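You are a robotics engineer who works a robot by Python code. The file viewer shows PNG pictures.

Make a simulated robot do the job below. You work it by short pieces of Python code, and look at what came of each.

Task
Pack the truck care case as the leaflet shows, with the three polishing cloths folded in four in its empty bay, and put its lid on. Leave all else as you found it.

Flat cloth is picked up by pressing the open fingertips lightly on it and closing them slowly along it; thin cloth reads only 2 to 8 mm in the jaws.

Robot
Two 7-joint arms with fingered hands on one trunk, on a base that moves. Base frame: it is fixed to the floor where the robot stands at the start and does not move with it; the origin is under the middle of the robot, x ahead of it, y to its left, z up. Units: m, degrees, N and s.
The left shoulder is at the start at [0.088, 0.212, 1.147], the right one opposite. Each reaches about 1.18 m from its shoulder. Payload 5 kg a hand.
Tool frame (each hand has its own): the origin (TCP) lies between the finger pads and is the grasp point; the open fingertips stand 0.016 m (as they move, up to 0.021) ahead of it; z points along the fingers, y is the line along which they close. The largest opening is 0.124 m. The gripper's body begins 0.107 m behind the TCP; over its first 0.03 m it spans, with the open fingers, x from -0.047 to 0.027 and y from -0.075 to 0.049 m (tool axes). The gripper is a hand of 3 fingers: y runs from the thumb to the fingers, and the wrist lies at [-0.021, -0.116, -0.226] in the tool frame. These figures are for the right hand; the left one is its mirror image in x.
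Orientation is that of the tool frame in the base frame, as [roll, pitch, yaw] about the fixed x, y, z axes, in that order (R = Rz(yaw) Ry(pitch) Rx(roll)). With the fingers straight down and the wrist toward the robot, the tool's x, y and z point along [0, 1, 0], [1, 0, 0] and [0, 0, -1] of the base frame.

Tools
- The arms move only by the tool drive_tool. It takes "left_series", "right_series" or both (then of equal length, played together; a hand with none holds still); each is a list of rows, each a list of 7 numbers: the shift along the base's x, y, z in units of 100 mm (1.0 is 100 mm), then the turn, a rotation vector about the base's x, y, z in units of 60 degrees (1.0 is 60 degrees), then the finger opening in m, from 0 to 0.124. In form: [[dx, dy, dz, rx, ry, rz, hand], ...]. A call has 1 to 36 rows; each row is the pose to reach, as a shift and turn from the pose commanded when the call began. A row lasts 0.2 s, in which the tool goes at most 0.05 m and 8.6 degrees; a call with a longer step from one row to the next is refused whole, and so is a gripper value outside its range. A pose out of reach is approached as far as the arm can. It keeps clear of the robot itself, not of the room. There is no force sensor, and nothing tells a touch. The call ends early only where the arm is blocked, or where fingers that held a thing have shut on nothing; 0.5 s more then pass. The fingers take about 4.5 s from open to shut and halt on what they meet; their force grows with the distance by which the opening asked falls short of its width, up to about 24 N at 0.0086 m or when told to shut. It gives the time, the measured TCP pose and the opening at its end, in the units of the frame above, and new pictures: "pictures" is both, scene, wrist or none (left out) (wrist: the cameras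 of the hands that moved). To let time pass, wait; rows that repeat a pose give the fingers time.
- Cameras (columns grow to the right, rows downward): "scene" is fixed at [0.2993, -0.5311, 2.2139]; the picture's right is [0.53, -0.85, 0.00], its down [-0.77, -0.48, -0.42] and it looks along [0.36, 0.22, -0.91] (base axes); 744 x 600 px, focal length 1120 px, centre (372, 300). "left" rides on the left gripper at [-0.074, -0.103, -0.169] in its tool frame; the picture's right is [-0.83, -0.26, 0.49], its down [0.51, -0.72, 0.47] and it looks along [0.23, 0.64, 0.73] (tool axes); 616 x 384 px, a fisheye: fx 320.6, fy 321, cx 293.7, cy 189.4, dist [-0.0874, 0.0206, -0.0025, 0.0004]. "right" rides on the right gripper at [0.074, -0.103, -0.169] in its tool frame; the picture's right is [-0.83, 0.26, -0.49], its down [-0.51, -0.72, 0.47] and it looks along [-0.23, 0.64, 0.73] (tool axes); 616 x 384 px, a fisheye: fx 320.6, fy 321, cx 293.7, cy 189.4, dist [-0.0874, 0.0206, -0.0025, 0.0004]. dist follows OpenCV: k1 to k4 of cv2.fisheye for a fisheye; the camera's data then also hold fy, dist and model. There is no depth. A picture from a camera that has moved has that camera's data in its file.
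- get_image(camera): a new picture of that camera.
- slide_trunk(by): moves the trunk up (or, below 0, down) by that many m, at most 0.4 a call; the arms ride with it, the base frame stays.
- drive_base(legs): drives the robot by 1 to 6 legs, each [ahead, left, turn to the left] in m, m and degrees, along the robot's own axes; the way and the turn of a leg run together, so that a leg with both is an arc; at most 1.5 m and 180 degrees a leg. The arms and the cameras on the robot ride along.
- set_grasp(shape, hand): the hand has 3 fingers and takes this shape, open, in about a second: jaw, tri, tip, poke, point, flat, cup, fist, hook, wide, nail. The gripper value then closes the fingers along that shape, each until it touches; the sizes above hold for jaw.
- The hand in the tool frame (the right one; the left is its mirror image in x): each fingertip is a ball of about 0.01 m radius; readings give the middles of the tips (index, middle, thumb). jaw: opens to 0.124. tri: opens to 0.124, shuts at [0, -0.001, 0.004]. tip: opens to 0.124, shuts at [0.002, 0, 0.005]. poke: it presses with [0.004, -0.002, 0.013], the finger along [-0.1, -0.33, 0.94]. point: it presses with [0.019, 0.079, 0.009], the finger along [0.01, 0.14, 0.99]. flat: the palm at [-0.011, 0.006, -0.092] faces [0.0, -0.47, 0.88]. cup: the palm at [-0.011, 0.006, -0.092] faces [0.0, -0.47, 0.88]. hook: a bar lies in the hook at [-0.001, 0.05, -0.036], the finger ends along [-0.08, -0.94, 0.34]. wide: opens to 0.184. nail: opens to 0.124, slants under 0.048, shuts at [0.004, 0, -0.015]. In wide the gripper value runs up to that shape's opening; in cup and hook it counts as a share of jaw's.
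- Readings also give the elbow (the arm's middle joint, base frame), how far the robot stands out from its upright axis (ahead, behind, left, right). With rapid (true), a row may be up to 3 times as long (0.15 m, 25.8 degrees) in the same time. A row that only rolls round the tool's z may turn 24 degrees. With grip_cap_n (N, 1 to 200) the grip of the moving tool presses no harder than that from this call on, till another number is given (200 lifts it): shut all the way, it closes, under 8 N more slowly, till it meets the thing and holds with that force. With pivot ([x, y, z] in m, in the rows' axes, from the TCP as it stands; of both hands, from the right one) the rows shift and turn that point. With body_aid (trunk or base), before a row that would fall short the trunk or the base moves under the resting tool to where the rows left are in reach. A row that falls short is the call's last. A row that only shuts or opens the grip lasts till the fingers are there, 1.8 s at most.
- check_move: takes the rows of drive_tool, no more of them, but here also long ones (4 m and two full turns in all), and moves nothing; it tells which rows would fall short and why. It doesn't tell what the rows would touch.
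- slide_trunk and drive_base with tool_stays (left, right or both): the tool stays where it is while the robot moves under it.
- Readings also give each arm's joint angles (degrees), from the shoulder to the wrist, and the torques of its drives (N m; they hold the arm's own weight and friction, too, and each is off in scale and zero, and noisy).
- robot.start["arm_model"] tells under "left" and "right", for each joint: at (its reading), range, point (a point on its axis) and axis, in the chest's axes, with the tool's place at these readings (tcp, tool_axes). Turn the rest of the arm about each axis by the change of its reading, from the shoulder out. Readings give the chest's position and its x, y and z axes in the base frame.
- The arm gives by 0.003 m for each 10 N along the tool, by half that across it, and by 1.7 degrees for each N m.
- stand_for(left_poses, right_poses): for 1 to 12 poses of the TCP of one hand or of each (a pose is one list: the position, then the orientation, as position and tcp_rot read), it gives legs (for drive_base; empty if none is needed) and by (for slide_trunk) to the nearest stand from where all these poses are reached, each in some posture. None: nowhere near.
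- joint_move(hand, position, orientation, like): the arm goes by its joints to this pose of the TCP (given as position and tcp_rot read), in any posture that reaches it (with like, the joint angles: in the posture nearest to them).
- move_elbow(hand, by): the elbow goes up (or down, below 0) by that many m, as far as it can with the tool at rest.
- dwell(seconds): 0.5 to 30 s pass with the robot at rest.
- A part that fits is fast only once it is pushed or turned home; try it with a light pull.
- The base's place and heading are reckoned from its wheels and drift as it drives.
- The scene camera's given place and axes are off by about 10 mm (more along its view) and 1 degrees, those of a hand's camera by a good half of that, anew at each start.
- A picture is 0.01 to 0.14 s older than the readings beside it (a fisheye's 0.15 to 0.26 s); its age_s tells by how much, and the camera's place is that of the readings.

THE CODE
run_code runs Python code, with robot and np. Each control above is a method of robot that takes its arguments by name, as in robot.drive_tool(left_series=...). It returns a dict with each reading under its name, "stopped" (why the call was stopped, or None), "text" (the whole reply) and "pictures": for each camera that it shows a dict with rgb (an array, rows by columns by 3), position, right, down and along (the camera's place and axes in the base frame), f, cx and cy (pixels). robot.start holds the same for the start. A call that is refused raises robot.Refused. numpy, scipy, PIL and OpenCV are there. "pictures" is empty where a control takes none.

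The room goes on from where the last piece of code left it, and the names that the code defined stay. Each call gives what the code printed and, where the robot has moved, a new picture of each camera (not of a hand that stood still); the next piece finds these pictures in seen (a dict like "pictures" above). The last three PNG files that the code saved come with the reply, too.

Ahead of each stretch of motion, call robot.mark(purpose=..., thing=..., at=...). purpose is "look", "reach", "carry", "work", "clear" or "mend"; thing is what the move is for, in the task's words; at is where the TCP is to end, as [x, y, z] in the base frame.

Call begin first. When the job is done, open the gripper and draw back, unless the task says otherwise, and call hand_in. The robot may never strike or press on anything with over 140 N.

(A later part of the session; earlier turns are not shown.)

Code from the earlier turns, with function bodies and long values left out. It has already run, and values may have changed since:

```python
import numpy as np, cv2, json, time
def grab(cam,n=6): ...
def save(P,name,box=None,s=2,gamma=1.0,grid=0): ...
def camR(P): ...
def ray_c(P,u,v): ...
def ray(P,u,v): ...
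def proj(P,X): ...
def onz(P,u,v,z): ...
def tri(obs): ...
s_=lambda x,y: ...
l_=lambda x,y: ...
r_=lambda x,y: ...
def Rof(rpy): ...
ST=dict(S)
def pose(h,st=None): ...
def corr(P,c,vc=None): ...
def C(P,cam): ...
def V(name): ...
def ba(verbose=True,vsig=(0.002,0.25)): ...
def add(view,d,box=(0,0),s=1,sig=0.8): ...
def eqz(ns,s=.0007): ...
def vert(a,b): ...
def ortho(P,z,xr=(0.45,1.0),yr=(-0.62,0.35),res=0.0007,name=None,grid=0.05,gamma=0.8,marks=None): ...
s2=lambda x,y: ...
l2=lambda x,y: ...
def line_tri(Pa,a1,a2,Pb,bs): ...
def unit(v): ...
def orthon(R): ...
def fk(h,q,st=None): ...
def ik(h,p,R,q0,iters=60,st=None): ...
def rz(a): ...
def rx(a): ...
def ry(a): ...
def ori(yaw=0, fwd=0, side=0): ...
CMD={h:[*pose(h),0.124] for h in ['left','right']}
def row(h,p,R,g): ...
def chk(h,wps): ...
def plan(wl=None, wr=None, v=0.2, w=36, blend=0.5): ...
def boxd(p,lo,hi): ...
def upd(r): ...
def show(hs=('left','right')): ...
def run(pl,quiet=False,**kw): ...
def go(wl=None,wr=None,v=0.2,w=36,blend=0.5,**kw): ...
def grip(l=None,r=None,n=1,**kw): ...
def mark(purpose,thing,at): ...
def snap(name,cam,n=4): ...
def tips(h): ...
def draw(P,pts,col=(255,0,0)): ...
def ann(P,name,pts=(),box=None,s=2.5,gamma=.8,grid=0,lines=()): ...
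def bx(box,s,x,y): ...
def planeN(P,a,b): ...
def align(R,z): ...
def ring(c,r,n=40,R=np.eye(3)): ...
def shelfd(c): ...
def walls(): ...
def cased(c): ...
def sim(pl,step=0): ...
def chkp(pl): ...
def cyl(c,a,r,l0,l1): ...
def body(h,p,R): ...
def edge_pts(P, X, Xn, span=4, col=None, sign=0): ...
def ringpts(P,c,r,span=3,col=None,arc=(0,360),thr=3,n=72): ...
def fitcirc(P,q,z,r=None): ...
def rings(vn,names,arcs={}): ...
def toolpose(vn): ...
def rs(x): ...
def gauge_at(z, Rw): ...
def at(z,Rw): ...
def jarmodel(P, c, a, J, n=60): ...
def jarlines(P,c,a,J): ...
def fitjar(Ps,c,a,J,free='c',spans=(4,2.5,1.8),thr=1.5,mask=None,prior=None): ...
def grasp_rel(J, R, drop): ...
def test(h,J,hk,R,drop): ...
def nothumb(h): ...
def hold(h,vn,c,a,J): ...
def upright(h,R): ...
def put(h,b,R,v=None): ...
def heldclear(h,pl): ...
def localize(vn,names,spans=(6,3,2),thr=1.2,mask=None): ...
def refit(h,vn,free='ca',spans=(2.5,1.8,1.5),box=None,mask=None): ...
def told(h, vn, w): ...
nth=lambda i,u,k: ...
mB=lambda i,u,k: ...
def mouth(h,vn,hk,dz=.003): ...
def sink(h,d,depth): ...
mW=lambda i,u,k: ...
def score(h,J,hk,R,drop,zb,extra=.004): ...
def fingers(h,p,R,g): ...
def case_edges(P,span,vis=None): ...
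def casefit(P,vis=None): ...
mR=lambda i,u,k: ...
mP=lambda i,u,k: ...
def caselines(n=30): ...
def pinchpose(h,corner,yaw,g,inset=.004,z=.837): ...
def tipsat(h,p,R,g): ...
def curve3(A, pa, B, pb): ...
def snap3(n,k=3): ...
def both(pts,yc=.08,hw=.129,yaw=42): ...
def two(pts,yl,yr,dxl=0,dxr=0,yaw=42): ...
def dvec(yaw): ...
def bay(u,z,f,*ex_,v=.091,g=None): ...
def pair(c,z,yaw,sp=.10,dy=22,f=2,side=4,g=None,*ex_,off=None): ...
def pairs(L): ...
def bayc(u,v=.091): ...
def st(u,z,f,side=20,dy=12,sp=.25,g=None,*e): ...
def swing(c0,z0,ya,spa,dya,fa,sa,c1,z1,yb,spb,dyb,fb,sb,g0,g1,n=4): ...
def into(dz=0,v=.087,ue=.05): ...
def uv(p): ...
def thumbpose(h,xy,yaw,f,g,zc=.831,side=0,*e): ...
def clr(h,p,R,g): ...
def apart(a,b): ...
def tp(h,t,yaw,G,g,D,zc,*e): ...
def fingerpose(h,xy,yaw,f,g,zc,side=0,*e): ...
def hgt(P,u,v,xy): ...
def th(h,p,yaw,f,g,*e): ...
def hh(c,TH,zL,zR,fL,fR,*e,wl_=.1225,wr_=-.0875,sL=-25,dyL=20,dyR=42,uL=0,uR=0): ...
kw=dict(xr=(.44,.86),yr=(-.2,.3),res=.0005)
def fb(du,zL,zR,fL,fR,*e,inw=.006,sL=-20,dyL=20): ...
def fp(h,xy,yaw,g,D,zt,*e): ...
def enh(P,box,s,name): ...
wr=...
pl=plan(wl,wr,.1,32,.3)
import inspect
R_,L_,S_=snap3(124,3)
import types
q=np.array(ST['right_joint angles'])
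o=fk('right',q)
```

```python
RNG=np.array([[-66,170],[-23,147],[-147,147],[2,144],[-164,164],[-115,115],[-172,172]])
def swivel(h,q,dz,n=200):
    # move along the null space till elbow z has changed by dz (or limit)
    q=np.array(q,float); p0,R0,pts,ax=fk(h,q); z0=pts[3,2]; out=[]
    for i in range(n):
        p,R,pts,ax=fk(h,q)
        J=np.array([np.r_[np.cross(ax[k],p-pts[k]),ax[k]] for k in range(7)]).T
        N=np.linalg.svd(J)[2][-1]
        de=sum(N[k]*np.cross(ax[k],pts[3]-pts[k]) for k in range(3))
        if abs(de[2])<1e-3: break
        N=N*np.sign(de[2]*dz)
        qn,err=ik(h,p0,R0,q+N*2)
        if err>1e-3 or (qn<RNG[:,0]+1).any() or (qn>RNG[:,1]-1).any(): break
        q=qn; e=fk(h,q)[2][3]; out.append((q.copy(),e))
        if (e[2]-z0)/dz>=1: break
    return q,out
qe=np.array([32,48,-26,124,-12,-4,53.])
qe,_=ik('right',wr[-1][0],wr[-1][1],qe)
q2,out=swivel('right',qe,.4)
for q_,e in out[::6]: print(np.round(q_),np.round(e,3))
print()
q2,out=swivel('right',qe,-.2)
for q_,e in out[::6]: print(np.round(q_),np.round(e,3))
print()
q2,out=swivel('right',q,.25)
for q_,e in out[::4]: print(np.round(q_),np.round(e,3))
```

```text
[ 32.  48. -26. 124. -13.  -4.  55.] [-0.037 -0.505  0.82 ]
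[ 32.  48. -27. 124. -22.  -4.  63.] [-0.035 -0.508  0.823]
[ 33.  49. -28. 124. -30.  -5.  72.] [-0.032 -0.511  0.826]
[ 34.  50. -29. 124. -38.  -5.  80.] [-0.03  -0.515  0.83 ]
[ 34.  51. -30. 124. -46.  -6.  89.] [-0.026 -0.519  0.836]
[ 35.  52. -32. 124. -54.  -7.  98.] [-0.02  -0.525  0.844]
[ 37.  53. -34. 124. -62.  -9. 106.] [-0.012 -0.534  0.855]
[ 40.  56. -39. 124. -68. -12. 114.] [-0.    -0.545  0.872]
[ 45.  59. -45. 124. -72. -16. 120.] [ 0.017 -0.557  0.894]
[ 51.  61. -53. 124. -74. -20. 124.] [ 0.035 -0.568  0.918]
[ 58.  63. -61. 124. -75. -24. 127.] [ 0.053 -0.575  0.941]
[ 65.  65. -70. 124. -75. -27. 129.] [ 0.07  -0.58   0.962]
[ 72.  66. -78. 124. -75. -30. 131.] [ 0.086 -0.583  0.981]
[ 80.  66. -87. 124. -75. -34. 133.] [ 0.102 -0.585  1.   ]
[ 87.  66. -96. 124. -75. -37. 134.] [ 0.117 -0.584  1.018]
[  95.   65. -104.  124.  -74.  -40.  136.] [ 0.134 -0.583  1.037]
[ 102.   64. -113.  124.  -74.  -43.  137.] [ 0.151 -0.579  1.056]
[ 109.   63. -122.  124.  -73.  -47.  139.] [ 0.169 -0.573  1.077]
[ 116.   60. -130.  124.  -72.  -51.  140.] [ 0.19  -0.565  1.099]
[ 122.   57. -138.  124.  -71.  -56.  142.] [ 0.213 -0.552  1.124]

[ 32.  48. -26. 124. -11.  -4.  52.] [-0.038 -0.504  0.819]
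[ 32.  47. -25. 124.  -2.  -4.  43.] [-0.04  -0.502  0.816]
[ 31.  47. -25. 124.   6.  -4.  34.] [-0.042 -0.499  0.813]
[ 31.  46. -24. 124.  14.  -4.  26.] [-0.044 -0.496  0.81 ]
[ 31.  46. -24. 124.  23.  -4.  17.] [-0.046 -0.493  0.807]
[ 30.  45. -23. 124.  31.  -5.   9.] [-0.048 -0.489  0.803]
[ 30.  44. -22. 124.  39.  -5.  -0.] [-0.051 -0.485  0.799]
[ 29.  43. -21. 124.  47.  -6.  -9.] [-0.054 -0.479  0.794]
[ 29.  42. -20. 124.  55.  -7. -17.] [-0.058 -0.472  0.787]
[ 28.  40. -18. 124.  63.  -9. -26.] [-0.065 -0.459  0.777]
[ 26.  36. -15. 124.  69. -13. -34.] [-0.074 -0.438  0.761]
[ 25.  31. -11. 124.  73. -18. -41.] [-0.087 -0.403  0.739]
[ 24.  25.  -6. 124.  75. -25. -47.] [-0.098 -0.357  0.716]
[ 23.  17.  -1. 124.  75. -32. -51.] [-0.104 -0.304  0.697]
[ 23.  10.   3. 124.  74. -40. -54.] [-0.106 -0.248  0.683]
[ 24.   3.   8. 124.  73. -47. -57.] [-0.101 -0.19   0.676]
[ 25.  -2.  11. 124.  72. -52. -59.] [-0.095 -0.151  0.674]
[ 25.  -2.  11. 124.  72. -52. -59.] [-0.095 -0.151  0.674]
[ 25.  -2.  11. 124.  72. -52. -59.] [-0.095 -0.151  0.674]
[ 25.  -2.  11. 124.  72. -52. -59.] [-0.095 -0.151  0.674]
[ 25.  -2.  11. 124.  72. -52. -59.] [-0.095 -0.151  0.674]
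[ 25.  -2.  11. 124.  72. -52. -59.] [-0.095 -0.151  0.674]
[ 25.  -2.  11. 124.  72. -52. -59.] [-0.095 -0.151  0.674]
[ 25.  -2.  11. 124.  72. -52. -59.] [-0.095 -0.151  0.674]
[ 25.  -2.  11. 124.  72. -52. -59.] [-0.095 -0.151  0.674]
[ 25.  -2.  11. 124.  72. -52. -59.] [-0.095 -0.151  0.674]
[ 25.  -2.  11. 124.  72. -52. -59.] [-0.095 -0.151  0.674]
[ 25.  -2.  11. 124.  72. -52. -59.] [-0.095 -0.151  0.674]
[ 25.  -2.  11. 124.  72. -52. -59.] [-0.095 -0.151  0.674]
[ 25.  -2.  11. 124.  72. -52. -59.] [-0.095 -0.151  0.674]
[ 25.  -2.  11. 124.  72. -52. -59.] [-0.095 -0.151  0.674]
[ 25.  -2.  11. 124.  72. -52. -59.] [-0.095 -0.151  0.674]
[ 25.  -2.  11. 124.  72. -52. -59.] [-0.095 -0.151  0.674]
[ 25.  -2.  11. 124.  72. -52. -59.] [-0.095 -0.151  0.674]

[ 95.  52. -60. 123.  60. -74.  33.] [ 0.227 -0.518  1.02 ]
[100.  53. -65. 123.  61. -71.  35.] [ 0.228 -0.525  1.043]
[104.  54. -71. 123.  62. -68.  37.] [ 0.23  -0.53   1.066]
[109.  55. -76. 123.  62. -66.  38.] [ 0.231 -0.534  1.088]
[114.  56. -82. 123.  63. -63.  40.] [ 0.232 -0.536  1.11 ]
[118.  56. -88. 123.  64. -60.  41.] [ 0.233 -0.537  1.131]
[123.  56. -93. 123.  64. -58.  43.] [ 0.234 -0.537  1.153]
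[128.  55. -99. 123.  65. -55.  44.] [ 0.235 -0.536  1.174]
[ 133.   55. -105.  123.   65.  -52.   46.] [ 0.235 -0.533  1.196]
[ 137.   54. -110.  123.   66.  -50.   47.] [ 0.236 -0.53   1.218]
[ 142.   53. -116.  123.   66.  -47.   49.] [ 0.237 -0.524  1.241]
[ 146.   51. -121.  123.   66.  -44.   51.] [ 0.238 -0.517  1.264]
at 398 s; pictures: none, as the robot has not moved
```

```python
print(type(pl), pl.keys() if isinstance(pl,dict) else len(pl))
def follow(h,q,wps,n=8,pr=True):
    p0,R0=fk(h,q)[:2]
    from scipy.spatial.transform import Rotation as Ro, Slerp
    for w in wps:
        sl=Slerp([0,1],Ro.from_matrix([R0,w[1]]))
        for t in np.linspace(0,1,n+1)[1:]:
            q,err=ik(h,p0+(w[0]-p0)*t,sl(t).as_matrix(),q)
        p0,R0=w[0],w[1]
        if pr: print(np.round(w[0],3),np.round(q),'elbow',np.round(fk(h,q)[2][3],3),'wrist',np.round(fk(h,q)[2][5],3),round(err,4))
    return q
sc=[th('right',(.497,-.06,.760),38,66,.063),th('right',(.485,-.06,.795),38,66,.025),th('right',(.484,-.06,.8175),38,66,0)]
for dz in (0,.1,.15,.2):
    q2=swivel('right',q,dz)[0] if dz else q
    print('dz',dz); follow('right',q2,wr[3:]+sc)
```

```text
<class 'dict'> dict_keys(['left', 'right'])
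dz 0
[ 0.486 -0.067  0.839] [ 90.  53. -62. 124.  60. -73.  28.] elbow [ 0.209 -0.523  0.996] wrist [ 0.424 -0.143  1.074] 0.0001
[ 0.487 -0.067  0.82 ] [ 68.  63. -55. 131.  29. -37.  39.] elbow [ 0.092 -0.575  0.967] wrist [ 0.34  -0.208  0.972] 0.0
[ 0.496 -0.059  0.804] [ 32.  48. -26. 124. -10.  -4.  51.] elbow [-0.038 -0.504  0.818] wrist [ 0.311 -0.231  0.834] 0.0
[ 0.507 -0.059  0.8  ] [ 27.  38. -19. 118. -13.   9.  47.] elbow [-0.067 -0.444  0.765] wrist [ 0.321 -0.232  0.786] 0.0002
[ 0.489 -0.064  0.818] [ 25.  39. -18. 122. -12.   8.  47.] elbow [-0.081 -0.455  0.774] wrist [ 0.303 -0.236  0.804] 0.0
[ 0.484 -0.067  0.829] [ 25.  40. -17. 123. -12.   7.  48.] elbow [-0.084 -0.462  0.779] wrist [ 0.298 -0.24   0.815] 0.0
dz 0.1
[ 0.486 -0.067  0.839] [111.  56. -87. 124.  63. -61.  35.] elbow [ 0.226 -0.539  1.095] wrist [ 0.424 -0.143  1.074] 0.0001
[ 0.487 -0.067  0.82 ] [ 90.  67. -80. 131.  19. -32.  56.] elbow [ 0.122 -0.588  1.039] wrist [ 0.34  -0.208  0.972] 0.0
[ 0.496 -0.059  0.804] [ 35.  51. -31. 124. -51.  -6.  95.] elbow [-0.022 -0.523  0.841] wrist [ 0.311 -0.231  0.834] 0.0001
[ 0.507 -0.059  0.8  ] [ 25.  29. -11. 118. -56.  15.  86.] elbow [-0.091 -0.386  0.73 ] wrist [ 0.321 -0.232  0.786] 0.0
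[ 0.489 -0.064  0.818] [ 23.  31. -11. 122. -56.  13.  88.] elbow [-0.102 -0.405  0.742] wrist [ 0.303 -0.236  0.804] 0.0
[ 0.484 -0.067  0.829] [ 23.  33. -11. 123. -56.  11.  89.] elbow [-0.102 -0.418  0.749] wrist [ 0.298 -0.24   0.815] 0.0
dz 0.15
[ 0.486 -0.067  0.839] [ 123.   56. -101.  124.   64.  -54.   39.] elbow [ 0.234 -0.537  1.148] wrist [ 0.424 -0.143  1.074] 0.0001
[ 0.487 -0.067  0.82 ] [100.  67. -92. 131.  13. -31.  64.] elbow [ 0.136 -0.589  1.069] wrist [ 0.34  -0.208  0.972] 0.0
[ 0.496 -0.059  0.804] [ 47.  60. -47. 124. -73. -17. 121.] elbow [ 0.023 -0.561  0.902] wrist [ 0.311 -0.231  0.834] 0.0
[ 0.507 -0.059  0.8  ] [  46.   56.  -48.  118. -106.  -25.  151.] elbow [ 0.021 -0.545  0.878] wrist [ 0.321 -0.232  0.786] 0.0
[ 0.489 -0.064  0.818] [  43.   58.  -46.  122. -103.  -24.  148.] elbow [ 0.008 -0.556  0.89 ] wrist [ 0.303 -0.237  0.804] 0.0
[ 0.484 -0.067  0.829] [  42.   60.  -45.  123. -101.  -24.  147.] elbow [ 0.004 -0.561  0.896] wrist [ 0.298 -0.24   0.815] 0.0
dz 0.2
[ 0.486 -0.067  0.839] [ 134.   54. -114.  124.   65.  -48.   43.] elbow [ 0.242 -0.528  1.198] wrist [ 0.424 -0.143  1.074] 0.0001
[ 0.487 -0.067  0.82 ] [ 109.   67. -101.  131.    9.  -30.   71.] elbow [ 0.146 -0.588  1.092] wrist [ 0.34  -0.208  0.972] 0.0
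[ 0.496 -0.059  0.804] [ 62.  64. -66. 124. -75. -26. 129.] elbow [ 0.063 -0.579  0.954] wrist [ 0.311 -0.231  0.834] 0.0
[ 0.507 -0.059  0.8  ] [ 60.  61. -67. 118. -98. -34. 147.] elbow [ 0.066 -0.565  0.928] wrist [ 0.321 -0.232  0.786] 0.0
[ 0.489 -0.064  0.818] [ 59.  64. -66. 122. -96. -34. 145.] elbow [ 0.054 -0.576  0.942] wrist [ 0.303 -0.236  0.804] 0.0
[ 0.484 -0.067  0.829] [ 59.  65. -65. 123. -94. -34. 144.] elbow [ 0.05  -0.581  0.95 ] wrist [ 0.298 -0.24   0.815] 0.0
at 398 s; pictures: none, as the robot has not moved
```

```python
def seq(yaw,dzt=0,dxt=0):
    D=np.array([dxt,0,-dzt])
    W=[fingerpose('right',(.517,-.036),yaw,-7,.06,.831),fingerpose('right',(.517,-.036),yaw,25,.06,.832),fingerpose('right',(.517,-.036),yaw,56,.06,.833),
       th('right',(.503,-.06,.760),yaw,66,.063),th('right',(.488,-.06,.8175),yaw,66,0)]
    return [(w[0]+D,)+tuple(w[1:]) for w in W]
for yaw in (0,15,25):
    print('yaw',yaw); follow('right',q,seq(yaw))
for dzt in (.12,.2):
    print('trunk',dzt); follow('right',q,seq(25,dzt,.03))
```

```text
yaw 0
[ 0.478 -0.043  0.841] [ 90.  44. -64. 128.  44. -97.  70.] elbow [ 0.253 -0.471  0.97 ] wrist [ 0.391 -0.065  1.079] 0.0
[ 0.479 -0.043  0.82 ] [ 81.  49. -74. 138.  -2. -88.  80.] elbow [ 0.196 -0.498  0.931] wrist [ 0.279 -0.065  0.975] 0.0
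[ 0.491 -0.043  0.803] [ 71.  48. -84. 131. -51. -82.  94.] elbow [ 0.15  -0.496  0.884] wrist [ 0.239 -0.065  0.833] 0.0
[ 0.516 -0.067  0.8  ] [ 70.  50. -85. 124. -63. -80. 103.] elbow [ 0.142 -0.503  0.887] wrist [ 0.263 -0.089  0.786] 0.0002
[ 0.488 -0.067  0.829] [ 70.  51. -85. 130. -63. -82.  99.] elbow [ 0.134 -0.513  0.894] wrist [ 0.235 -0.089  0.815] 0.0
yaw 15
[ 0.479 -0.053  0.841] [ 90.  48. -63. 127.  49. -87.  55.] elbow [ 0.234 -0.496  0.982] wrist [ 0.401 -0.097  1.079] 0.0
[ 0.48  -0.053  0.82 ] [ 74.  56. -65. 138.   5. -67.  68.] elbow [ 0.14  -0.54   0.941] wrist [ 0.292 -0.126  0.975] 0.0
[ 0.491 -0.05   0.803] [ 53.  54. -62. 130. -53. -52.  95.] elbow [ 0.058 -0.531  0.873] wrist [ 0.254 -0.136  0.833] 0.0
[ 0.516 -0.064  0.8  ] [ 51.  53. -60. 123. -72. -50. 109.] elbow [ 0.05  -0.523  0.859] wrist [ 0.277 -0.15   0.786] 0.0
[ 0.488 -0.067  0.829] [ 50.  56. -60. 129. -70. -52. 106.] elbow [ 0.039 -0.538  0.875] wrist [ 0.249 -0.153  0.815] 0.0
yaw 25
[ 0.482 -0.06   0.841] [ 91.  50. -63. 126.  54. -81.  43.] elbow [ 0.225 -0.508  0.99 ] wrist [ 0.411 -0.116  1.079] 0.0001
[ 0.482 -0.059  0.82 ] [ 70.  60. -60. 136.  13. -53.  58.] elbow [ 0.113 -0.559  0.952] wrist [ 0.31  -0.163  0.975] 0.0
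[ 0.493 -0.054  0.803] [ 38.  51. -40. 128. -50. -28.  89.] elbow [-0.011 -0.519  0.838] wrist [ 0.274 -0.18   0.833] 0.0
[ 0.515 -0.062  0.8  ] [ 27.  37. -25. 121. -86. -13. 115.] elbow [-0.069 -0.44   0.763] wrist [ 0.295 -0.188  0.786] 0.0001
[ 0.488 -0.067  0.829] [ 26.  42. -25. 127. -76. -16. 107.] elbow [-0.079 -0.467  0.784] wrist [ 0.268 -0.193  0.815] 0.0001
trunk 0.12
[ 0.512 -0.06   0.721] [ 83.  48. -67. 117.  45. -71.  40.] elbow [ 0.21  -0.493  0.941] wrist [ 0.442 -0.116  0.959] 0.0
[ 0.512 -0.059  0.7  ] [ 61.  54. -60. 123.   2. -42.  58.] elbow [ 0.096 -0.531  0.893] wrist [ 0.34  -0.163  0.855] 0.0
[ 0.523 -0.054  0.683] [ 24.  27. -20. 112. -62.  -2.  84.] elbow [-0.097 -0.369  0.722] wrist [ 0.304 -0.18   0.713] 0.0
[ 0.545 -0.062  0.68 ] [ 22.   5.  -1. 104. -60.  24.  68.] elbow [-0.118 -0.204  0.678] wrist [ 0.325 -0.188  0.666] 0.0
[ 0.518 -0.067  0.709] [ 19.   8.  -3. 110. -61.  21.  72.] elbow [-0.143 -0.229  0.685] wrist [ 0.298 -0.193  0.695] 0.0001
trunk 0.2
[ 0.512 -0.06   0.641] [ 78.  46. -69. 112.  39. -64.  40.] elbow [ 0.195 -0.483  0.91 ] wrist [ 0.442 -0.116  0.879] 0.0
[ 0.512 -0.059  0.62 ] [ 54.  50. -58. 115.  -6. -36.  60.] elbow [ 0.074 -0.509  0.853] wrist [ 0.34  -0.163  0.775] 0.0
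[ 0.523 -0.054  0.603] [ 21.  12.  -9. 102. -59.  15.  69.] elbow [-0.129 -0.256  0.687] wrist [ 0.304 -0.18   0.633] 0.0001
[ 0.545 -0.062  0.6  ] [ 23.   1.   2.  93. -52.  34.  55.] elbow [-0.109 -0.17   0.675] wrist [ 0.325 -0.188  0.586] 0.0
[ 0.518 -0.067  0.629] [ 19.   3.   1.  99. -53.  31.  58.] elbow [-0.14  -0.186  0.68 ] wrist [ 0.298 -0.193  0.615] 0.0
at 398 s; pictures: none, as the robot has not moved
```

```python
a0=np.array([.6637,.103]); a1=np.array([.521,.151]); b0=np.array([.557,-.064]); b1=np.array([.516,-.046])
am=(a0+a1)/2+np.array([.003,.008]); bm_=(b0+b1)/2
print(np.linalg.norm(a0-b0),np.linalg.norm(am-bm_),np.linalg.norm(a1-b1))
am=bm_+unit(am-bm_)*.196
def mk():
    wl=[fingerpose('left',a0,-62,-7,.06,.85,0,.12),fingerpose('left',a0,-62,-7,.06,.8295,0,.04),
        fingerpose('left',am,-47,-7,.06,.8295,0,.09),fingerpose('left',a1,-32,-7,.06,.8295,0,.09)]
    wr=[fingerpose('right',b0,-4,-7,.06,.85,0,.12),fingerpose('right',b0,-4,-7,.06,.831,0,.04),
        fingerpose('right',bm_,3,-7,.06,.831,0,.09),fingerpose('right',b1,10,-7,.06,.831,0,.09)]
    return wl,wr
wl,wr=mk()
for w in wl: print('L',np.round(w[0],4),w[2:])
for w in wr: print('R',np.round(w[0],4),w[2:])
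pl=plan(wl,wr); sim(pl,4)
for dz in (0,.08):
    q2=swivel('right',q,dz)[0] if dz else q
    follow('right',q2,wr+seq(10)[1:])
```

```text
0.19817641131073085 0.19890531038662593 0.19706344156134084
L [0.6446 0.1361 0.8598] (0.06, 0.12)
L [0.6446 0.1361 0.8393] (0.06, 0.04)
L [0.5672 0.1595 0.8393] (0.06, 0.09)
L [0.4873 0.1705 0.8393] (0.06, 0.09)
R [ 0.5183 -0.0686  0.8598] (0.06, 0.12)
R [ 0.5183 -0.0686  0.8408] (0.06, 0.04)
R [ 0.4977 -0.0643  0.8408] (0.06, 0.09)
R [ 0.4778 -0.06    0.8408] (0.06, 0.09)
left 0 [0.679 0.13  0.914] [113.  42. -78.  95.  81. -57.   3.] elbow [0.31 0.56 1.09] wrist [0.613 0.236 1.135] shelf 0.094 case 0.239 fing 0.206
left 4 [0.665 0.133 0.891] [112.  42. -79.  94.  84. -59.  -3.] elbow [0.31 0.55 1.09] wrist [0.617 0.232 1.12 ] shelf 0.093 case 0.231 fing 0.206
left 8 [0.648 0.135 0.866] [112.  41. -80.  93.  87. -62. -11.] elbow [0.32 0.55 1.08] wrist [0.621 0.225 1.102] shelf 0.096 case 0.225 fing 0.209
left 12 [0.635 0.139 0.84 ] [110.  42. -81.  94.  85. -61.  -9.] elbow [0.31 0.55 1.08] wrist [0.61  0.225 1.078] shelf 0.117 case 0.229 fing 0.217
left 16 [0.57  0.158 0.839] [110.  49. -83. 109.  74. -61.  14.] elbow [0.27 0.6  1.08] wrist [0.526 0.237 1.077] shelf 0.194 case 0.276 fing 0.263
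left 20 [0.501 0.169 0.839] [109.  54. -83. 122.  63. -65.  36.] elbow [0.24 0.63 1.08] wrist [0.441 0.236 1.077] shelf 0.275 case 0.325 fing 0.312
left 22 [0.487 0.17  0.839] [108.  55. -83. 124.  61. -67.  41.] elbow [0.23 0.63 1.08] wrist [0.424 0.235 1.077] shelf 0.291 case 0.335 fing 0.323
left 23 rows; clear shelf 0.093 case 0.223 fingers-case 0.206 table 0.071; ik err 0.0001; max dq 6 [108.  55. -83. 124.  61. -67.  41.]
right 0 [ 0.525 -0.065  0.904] [ 94.  51. -59. 123.  59. -75.  34.] elbow [ 0.23 -0.52  1.01] wrist [ 0.437 -0.143  1.13 ] shelf 0.243 case 0.198 fing 0.175
right 4 [ 0.522 -0.067  0.885] [ 93.  49. -60. 124.  52. -84.  50.] elbow [ 0.24 -0.5   1.  ] wrist [ 0.429 -0.119  1.117] shelf 0.254 case 0.187 fing 0.166
right 8 [ 0.519 -0.068  0.865] [ 93.  46. -62. 123.  47. -94.  65.] elbow [ 0.25 -0.48  0.99] wrist [ 0.428 -0.09   1.101] shelf 0.269 case 0.178 fing 0.162
right 12 [ 0.516 -0.068  0.842] [ 91.  45. -63. 123.  45. -95.  69.] elbow [ 0.25 -0.48  0.98] wrist [ 0.427 -0.085  1.08 ] shelf 0.280 case 0.176 fing 0.165
right 16 [ 0.498 -0.064  0.841] [ 91.  46. -63. 125.  46. -92.  65.] elbow [ 0.24 -0.49  0.98] wrist [ 0.412 -0.09   1.079] shelf 0.295 case 0.194 fing 0.183
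right 20 [ 0.481 -0.061  0.841] [ 90.  48. -63. 127.  47. -90.  60.] elbow [ 0.23 -0.5   0.98] wrist [ 0.398 -0.095  1.079] shelf 0.308 case 0.213 fing 0.201
right 22 [ 0.478 -0.06   0.841] [ 90.  48. -63. 128.  48. -89.  59.] elbow [ 0.23 -0.5   0.98] wrist [ 0.395 -0.096  1.079] shelf 0.311 case 0.216 fing 0.205
right 23 rows; clear shelf 0.243 case 0.174 fingers-case 0.162 table 0.072; ik err 0.0002; max dq 4 [ 90.  48. -63. 128.  48. -89.  59.]
 hands apart: min 0.108 at row 22, end 0.108
[ 0.518 -0.069  0.86 ] [ 93.  45. -62. 123.  46. -96.  69.] elbow [ 0.257 -0.476  0.985] wrist [ 0.43  -0.084  1.098] 0.0
[ 0.518 -0.069  0.841] [ 91.  45. -63. 123.  44. -95.  69.] elbow [ 0.252 -0.477  0.978] wrist [ 0.43  -0.084  1.079] 0.0
[ 0.498 -0.064  0.841] [ 91.  47. -63. 125.  46. -92.  64.] elbow [ 0.242 -0.488  0.98 ] wrist [ 0.411 -0.09   1.079] 0.0
[ 0.478 -0.06   0.841] [ 90.  48. -63. 128.  48. -89.  60.] elbow [ 0.233 -0.497  0.983] wrist [ 0.395 -0.096  1.079] 0.0
[ 0.479 -0.05   0.82 ] [ 76.  54. -68. 138.   2. -74.  72.] elbow [ 0.157 -0.528  0.937] wrist [ 0.286 -0.106  0.975] 0.0
[ 0.491 -0.048  0.803] [ 60.  53. -70. 131. -53. -62.  94.] elbow [ 0.088 -0.524  0.878] wrist [ 0.247 -0.113  0.833] 0.0
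[ 0.516 -0.065  0.8  ] [ 58.  53. -70. 124. -69. -61. 107.] elbow [ 0.082 -0.521  0.872] wrist [ 0.27  -0.13   0.786] 0.0
[ 0.488 -0.067  0.829] [ 57.  55. -70. 130. -67. -62. 103.] elbow [ 0.071 -0.535  0.884] wrist [ 0.243 -0.132  0.815] 0.0
[ 0.518 -0.069  0.86 ] [109.  48. -81. 123.  52. -87.  77.] elbow [ 0.27  -0.497  1.077] wrist [ 0.43  -0.084  1.098] 0.0
[ 0.518 -0.069  0.841] [108.  48. -82. 123.  50. -86.  78.] elbow [ 0.268 -0.496  1.068] wrist [ 0.43  -0.084  1.079] 0.0
[ 0.498 -0.064  0.841] [108.  50. -83. 125.  51. -83.  73.] elbow [ 0.259 -0.506  1.07 ] wrist [ 0.411 -0.09   1.079] 0.0
[ 0.478 -0.06   0.841] [108.  52. -83. 128.  52. -80.  68.] elbow [ 0.25  -0.515  1.072] wrist [ 0.395 -0.096  1.079] 0.0
[ 0.479 -0.05   0.82 ] [ 94.  56. -88. 138.   2. -73.  84.] elbow [ 0.197 -0.538  1.012] wrist [ 0.286 -0.106  0.975] 0.0
[ 0.491 -0.048  0.803] [ 79.  55. -93. 131. -51. -72. 103.] elbow [ 0.155 -0.532  0.942] wrist [ 0.247 -0.113  0.833] 0.0
[ 0.516 -0.065  0.8  ] [ 78.  54. -93. 124. -65. -72. 112.] elbow [ 0.15  -0.53   0.934] wrist [ 0.27  -0.13   0.786] 0.0002
[ 0.488 -0.067  0.829] [ 78.  57. -93. 130. -64. -74. 109.] elbow [ 0.139 -0.543  0.945] wrist [ 0.243 -0.132  0.815] 0.0
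at 398 s; pictures: none, as the robot has not moved
```

```python
mark('mend','green polishing cloth',[.487,.17,.839])
r=robot.move_elbow(hand='right',by=.07); upd(r); print(r['stopped'],ST['right_elbow'],ST['right_joint angles'],ST['right_position'])
print(CMD['right'][0])
pl=plan(wl,wr); r=run(pl)
R_,L_,S_=snap3(125,3)
ortho(S_,.8215,name='o125.png',**kw)
save(L_,'l125.png',None,2); save(R_,'r125.png',None,2)
```

```text
None [0.2319, -0.5329, 1.09] [109.6, 54.9, -77.2, 122.9, 62.5, -65.7, 38.5] [0.5252, -0.0643, 0.9055]
[ 0.525 -0.065  0.905]
t 404.4 chest [-0.0812, 0.0503, 1.163]
left pos [0.4871 0.1707 0.84  ] dev mm [-0.2  0.2  0.7] deg [-0.  -0.4 -0.1] grip 0.0596 q [108.1, 55.3, -82.9, 124.6, 60.8, -66.7, 40.6] elbow [0.23, 0.6339, 1.0801] tau [28.08, 5.59, 20.66, 3.23, -0.32, 0.63, -0.33]
right pos [ 0.4779 -0.06    0.8426] dev mm [0.1 0.  1.8] deg [ 0.  -0.2 -0.3] grip 0.0588 q [105.5, 51.3, -80.4, 127.9, 51.5, -81.0, 66.9] elbow [0.2482, -0.514, 1.0609] tau [33.89, 4.76, 18.36, 1.41, -0.32, 0.58, -0.42]
at 404 s; pictures: scene, right, left, o125.png, l125.png, r125.png
```

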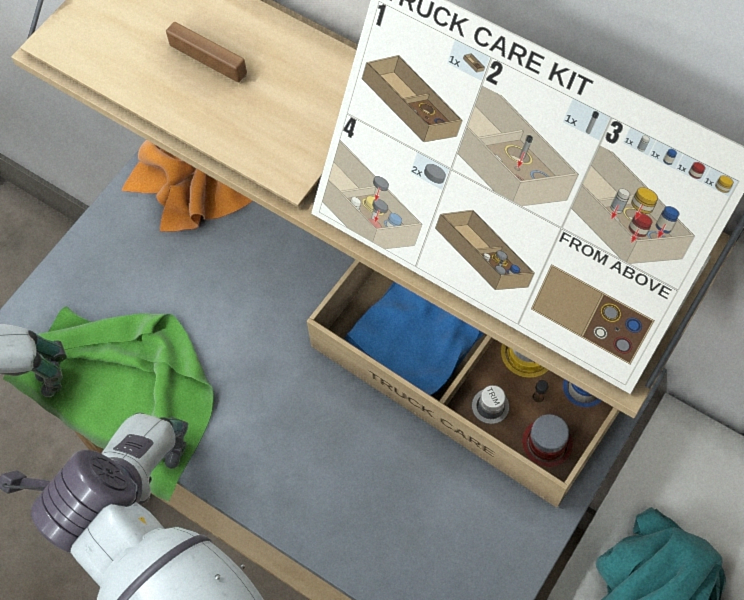

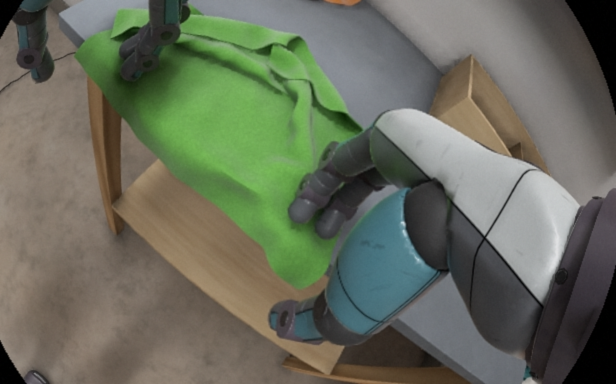

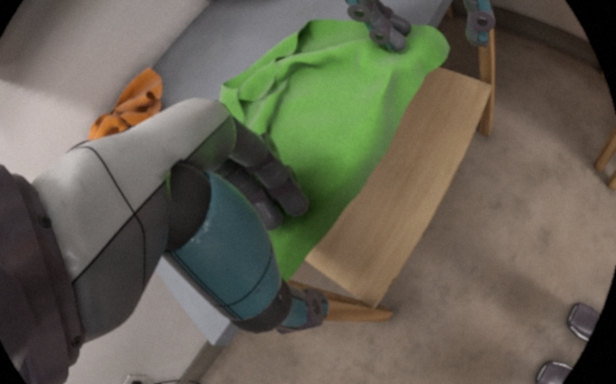

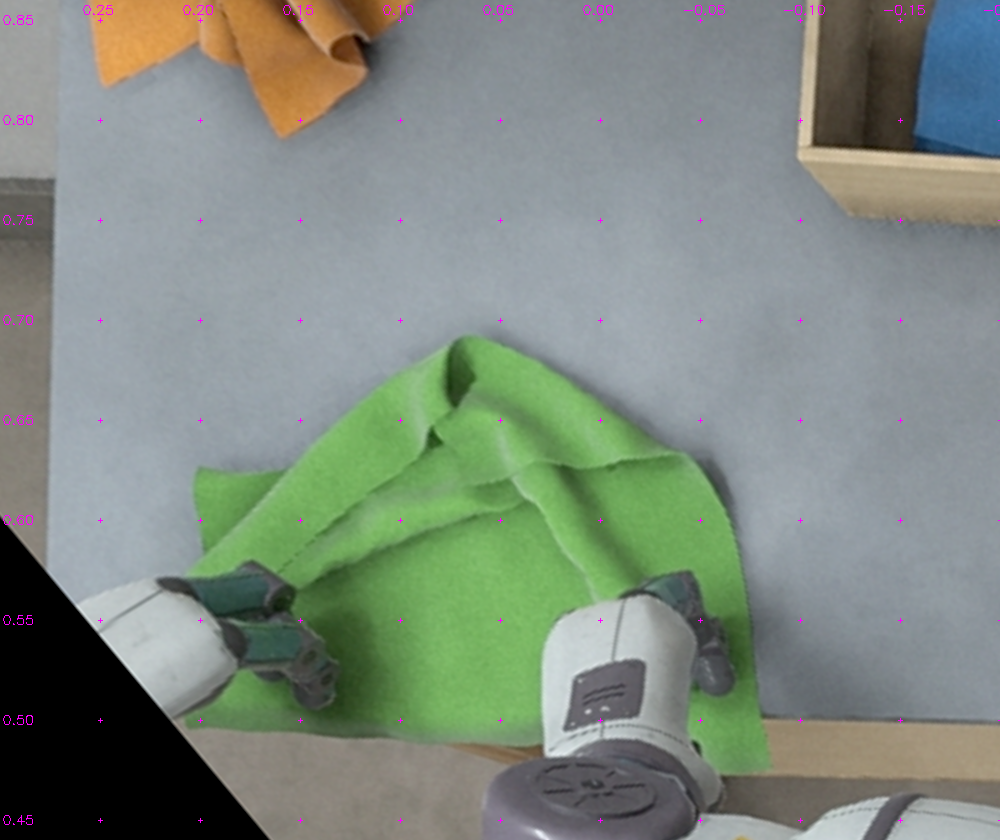

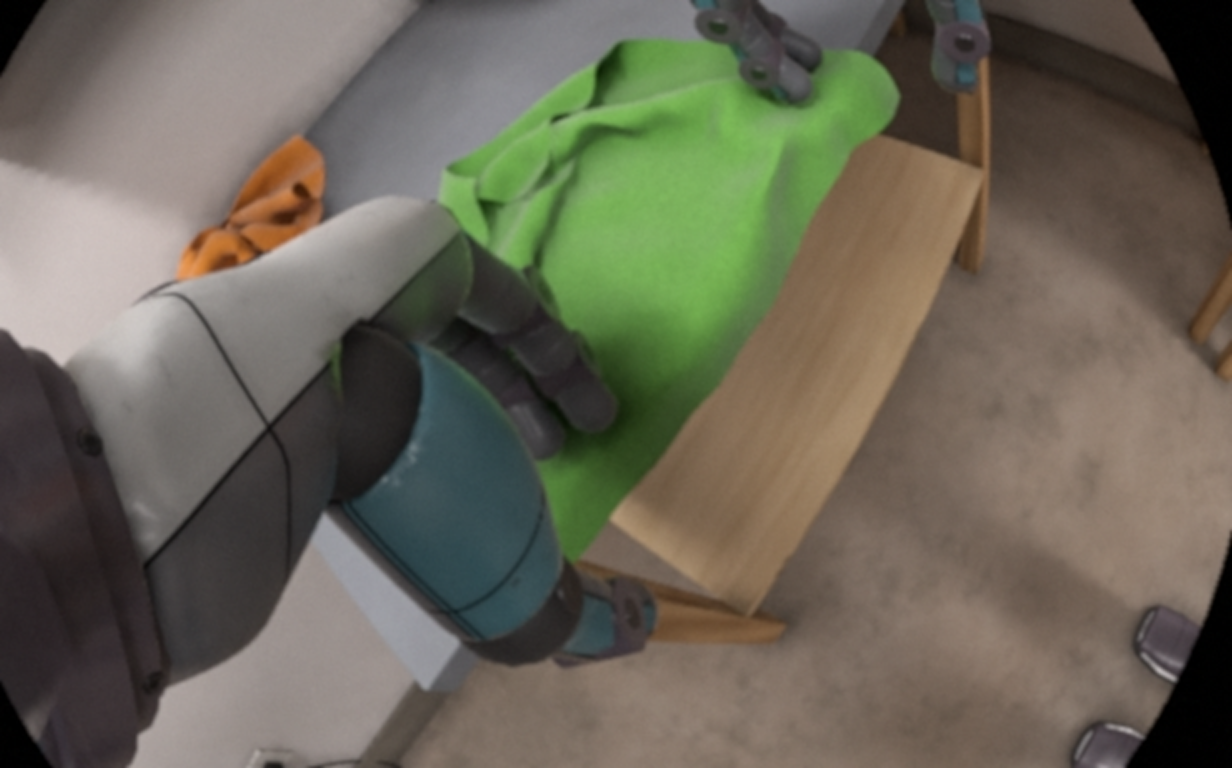

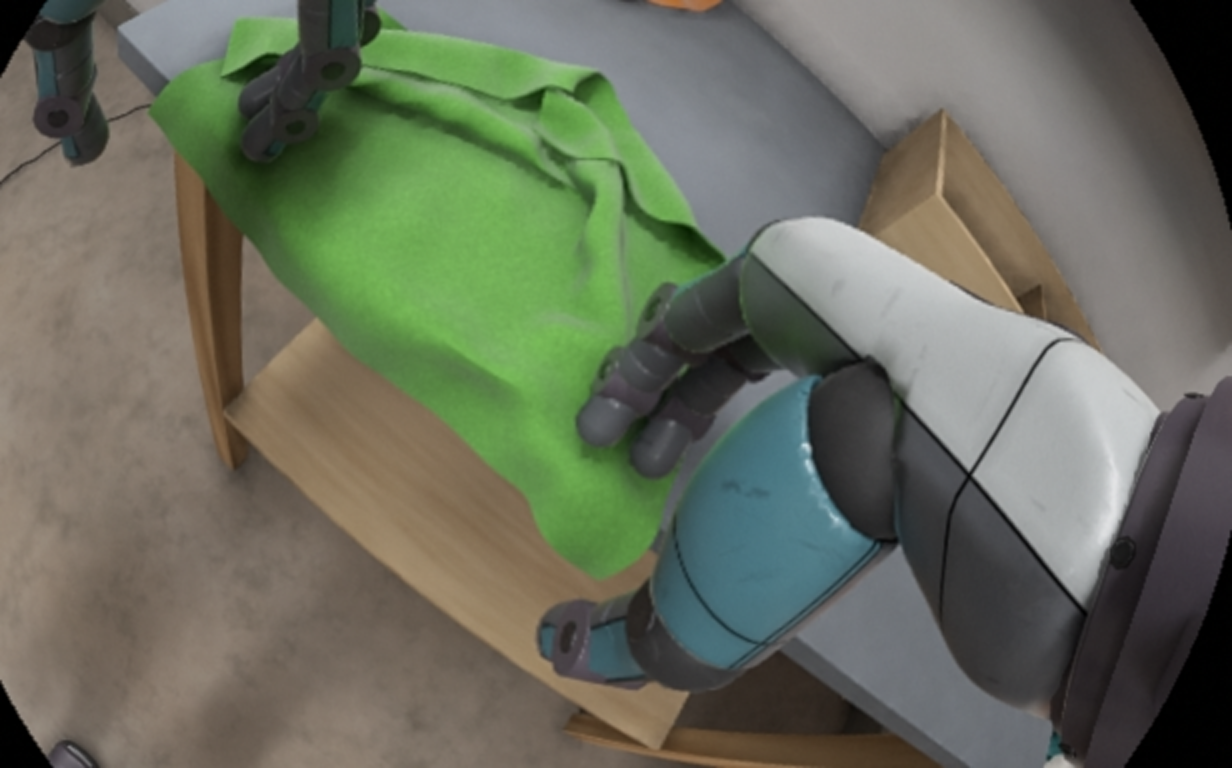

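```python
save(S_,'s125.png',(0,300,260,560),4,.8,20)
save(L_,'l125z.png',(330,0,490,120),7,.8,10)
save(R_,'r125z.png',(220,170,380,330),6,.8,10)
```

```text
at 404 s; pictures: s125.png, l125z.png, r125z.png
```

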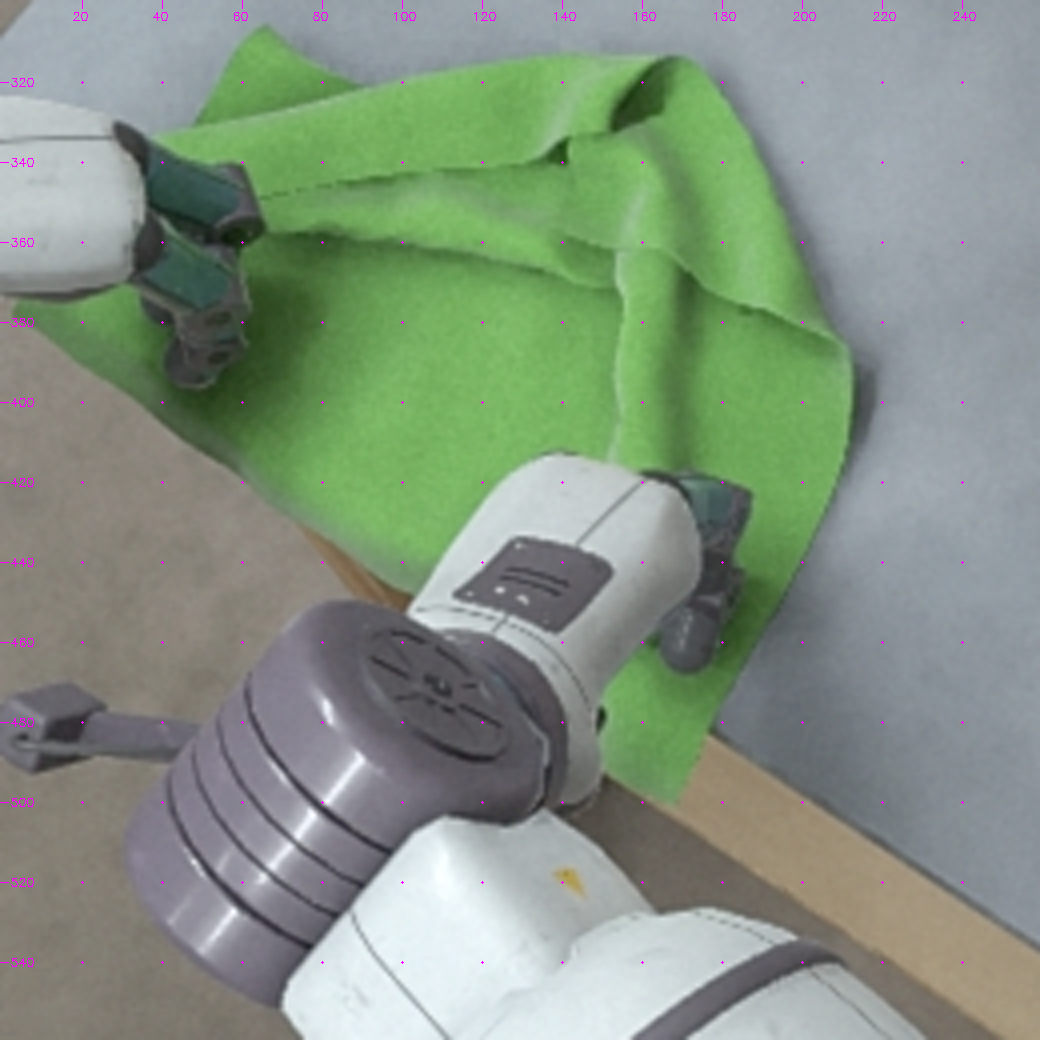

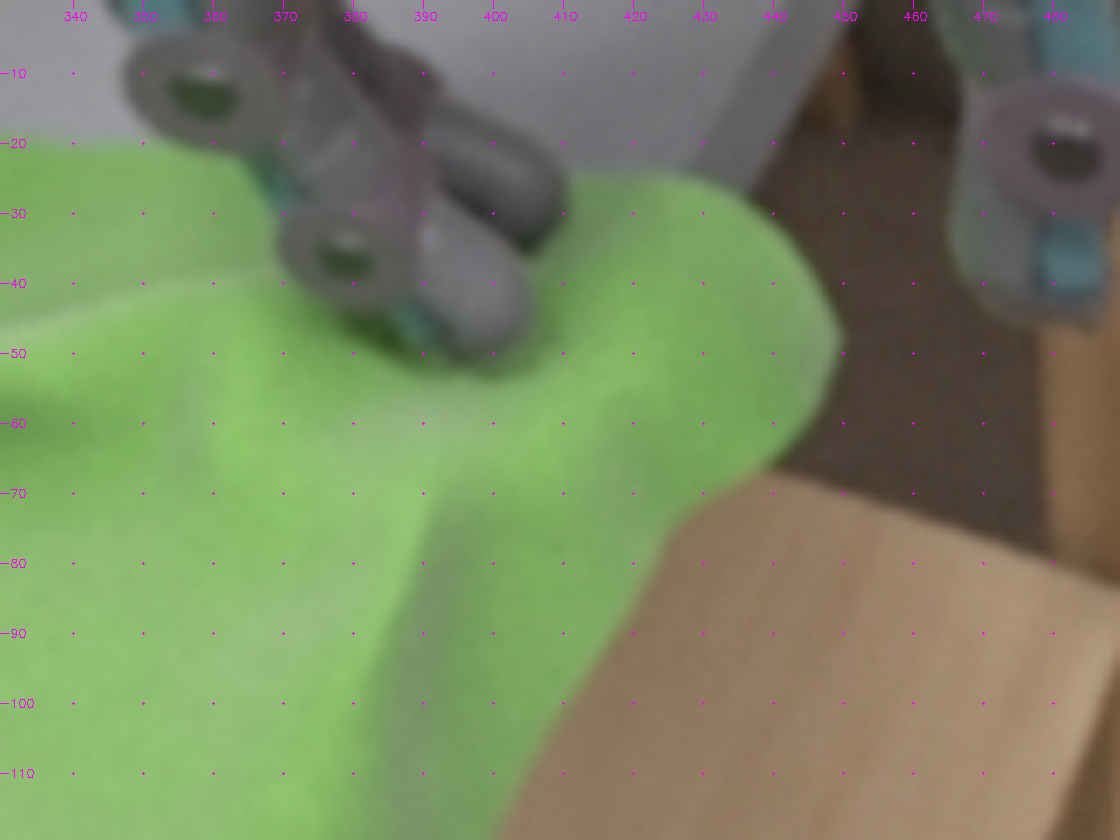

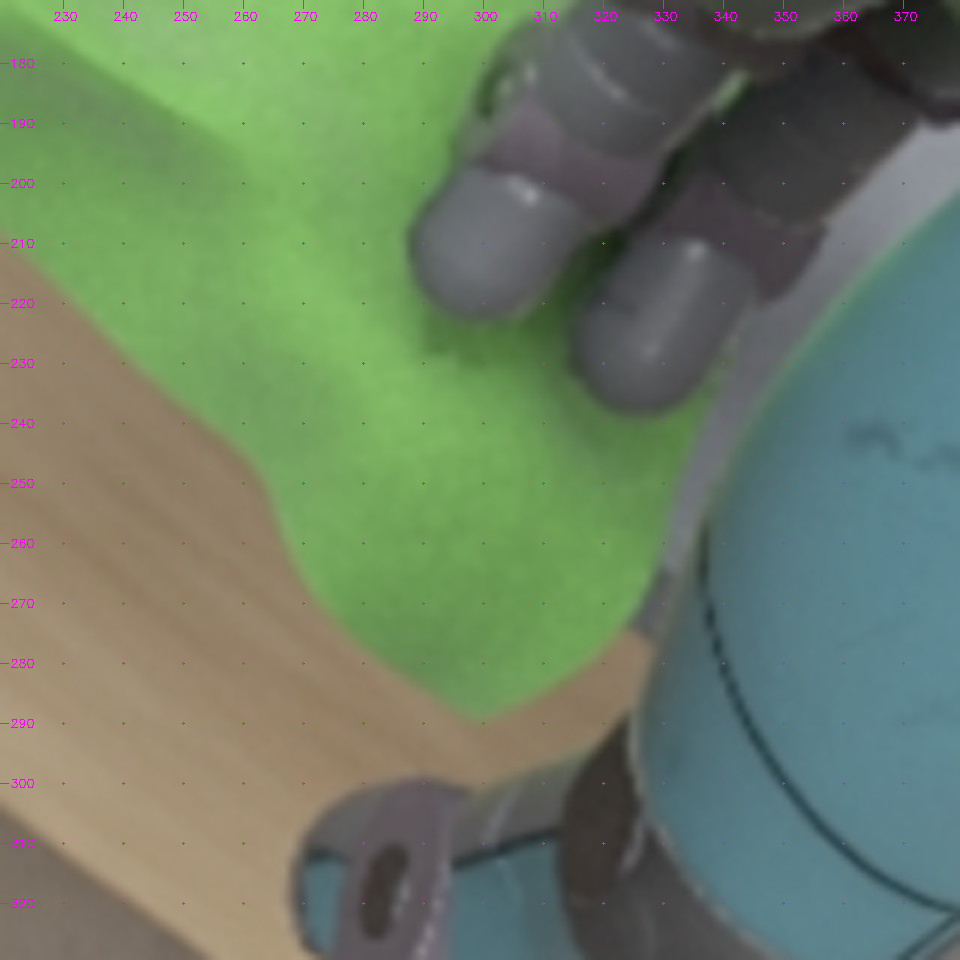

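```python
print('right corner',tri([(S_,169,500.5),(L_,450,49),(R_,299,289)]))
print('right corner S,L',tri([(S_,169,500.5),(L_,450,49)]))
print('right corner S,R',tri([(S_,169,500.5),(R_,299,289)]))
print('left corner',tri([(S_,2,378),(R_,75,54)]))
print('left corner L',tri([(L_,287,282),(R_,75,54)]))
print('side edge right at table',onz(S_,177,482,.8215),onz(R_,330,262,.8215),onz(L_,428,25,.8215))
print('side edge left at table',onz(R_,85,40,.8215),onz(R_,95,33,.8215),onz(R_,111,29,.8215), 'tip',onz(R_,111,38,.826))
print(tips('left'),tips('right'))
save(R_,'r125y.png',(40,0,200,130),7,.8,10)
save(L_,'l125y.png',(220,170,380,330),6,.8,10)
```

```text
right corner (array([ 0.4795, -0.078 ,  0.795 ]), [array([-0.2,  0.6]), array([-0.3,  0. ]), array([ 0.3, -0.5])])
right corner S,L (array([ 0.4797, -0.078 ,  0.7951]), [array([-0.1,  0.4]), array([-0.5, -0.1])])
right corner S,R (array([ 0.4797, -0.078 ,  0.7948]), [array([-0.1,  0.5]), array([ 0.2, -0.7])])
left corner (array([0.4977, 0.2098, 0.8154]), [array([ 0.8, -0.1]), array([-1. , -0.1])])
left corner L (array([0.4869, 0.1921, 0.8322]), [array([-2.5, -1.6]), array([-1.6,  1.9])])
side edge right at table [ 0.502  -0.0807  0.8215] [ 0.502  -0.0797  0.8215] [ 0.5009 -0.0803  0.8215]
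side edge left at table [0.5126 0.2123 0.8215] [0.5257 0.2135 0.8215] [0.541  0.2064 0.8215] tip [0.5297 0.1907 0.826 ]
[[0.513  0.1413 0.8313]
 [0.5256 0.1608 0.8309]
 [0.4534 0.1911 0.8408]] [[ 0.5131 -0.0423  0.833 ]
 [ 0.5174 -0.0657  0.8329]
 [ 0.438  -0.0668  0.8439]]
at 404 s; pictures: r125y.png, l125y.png
```

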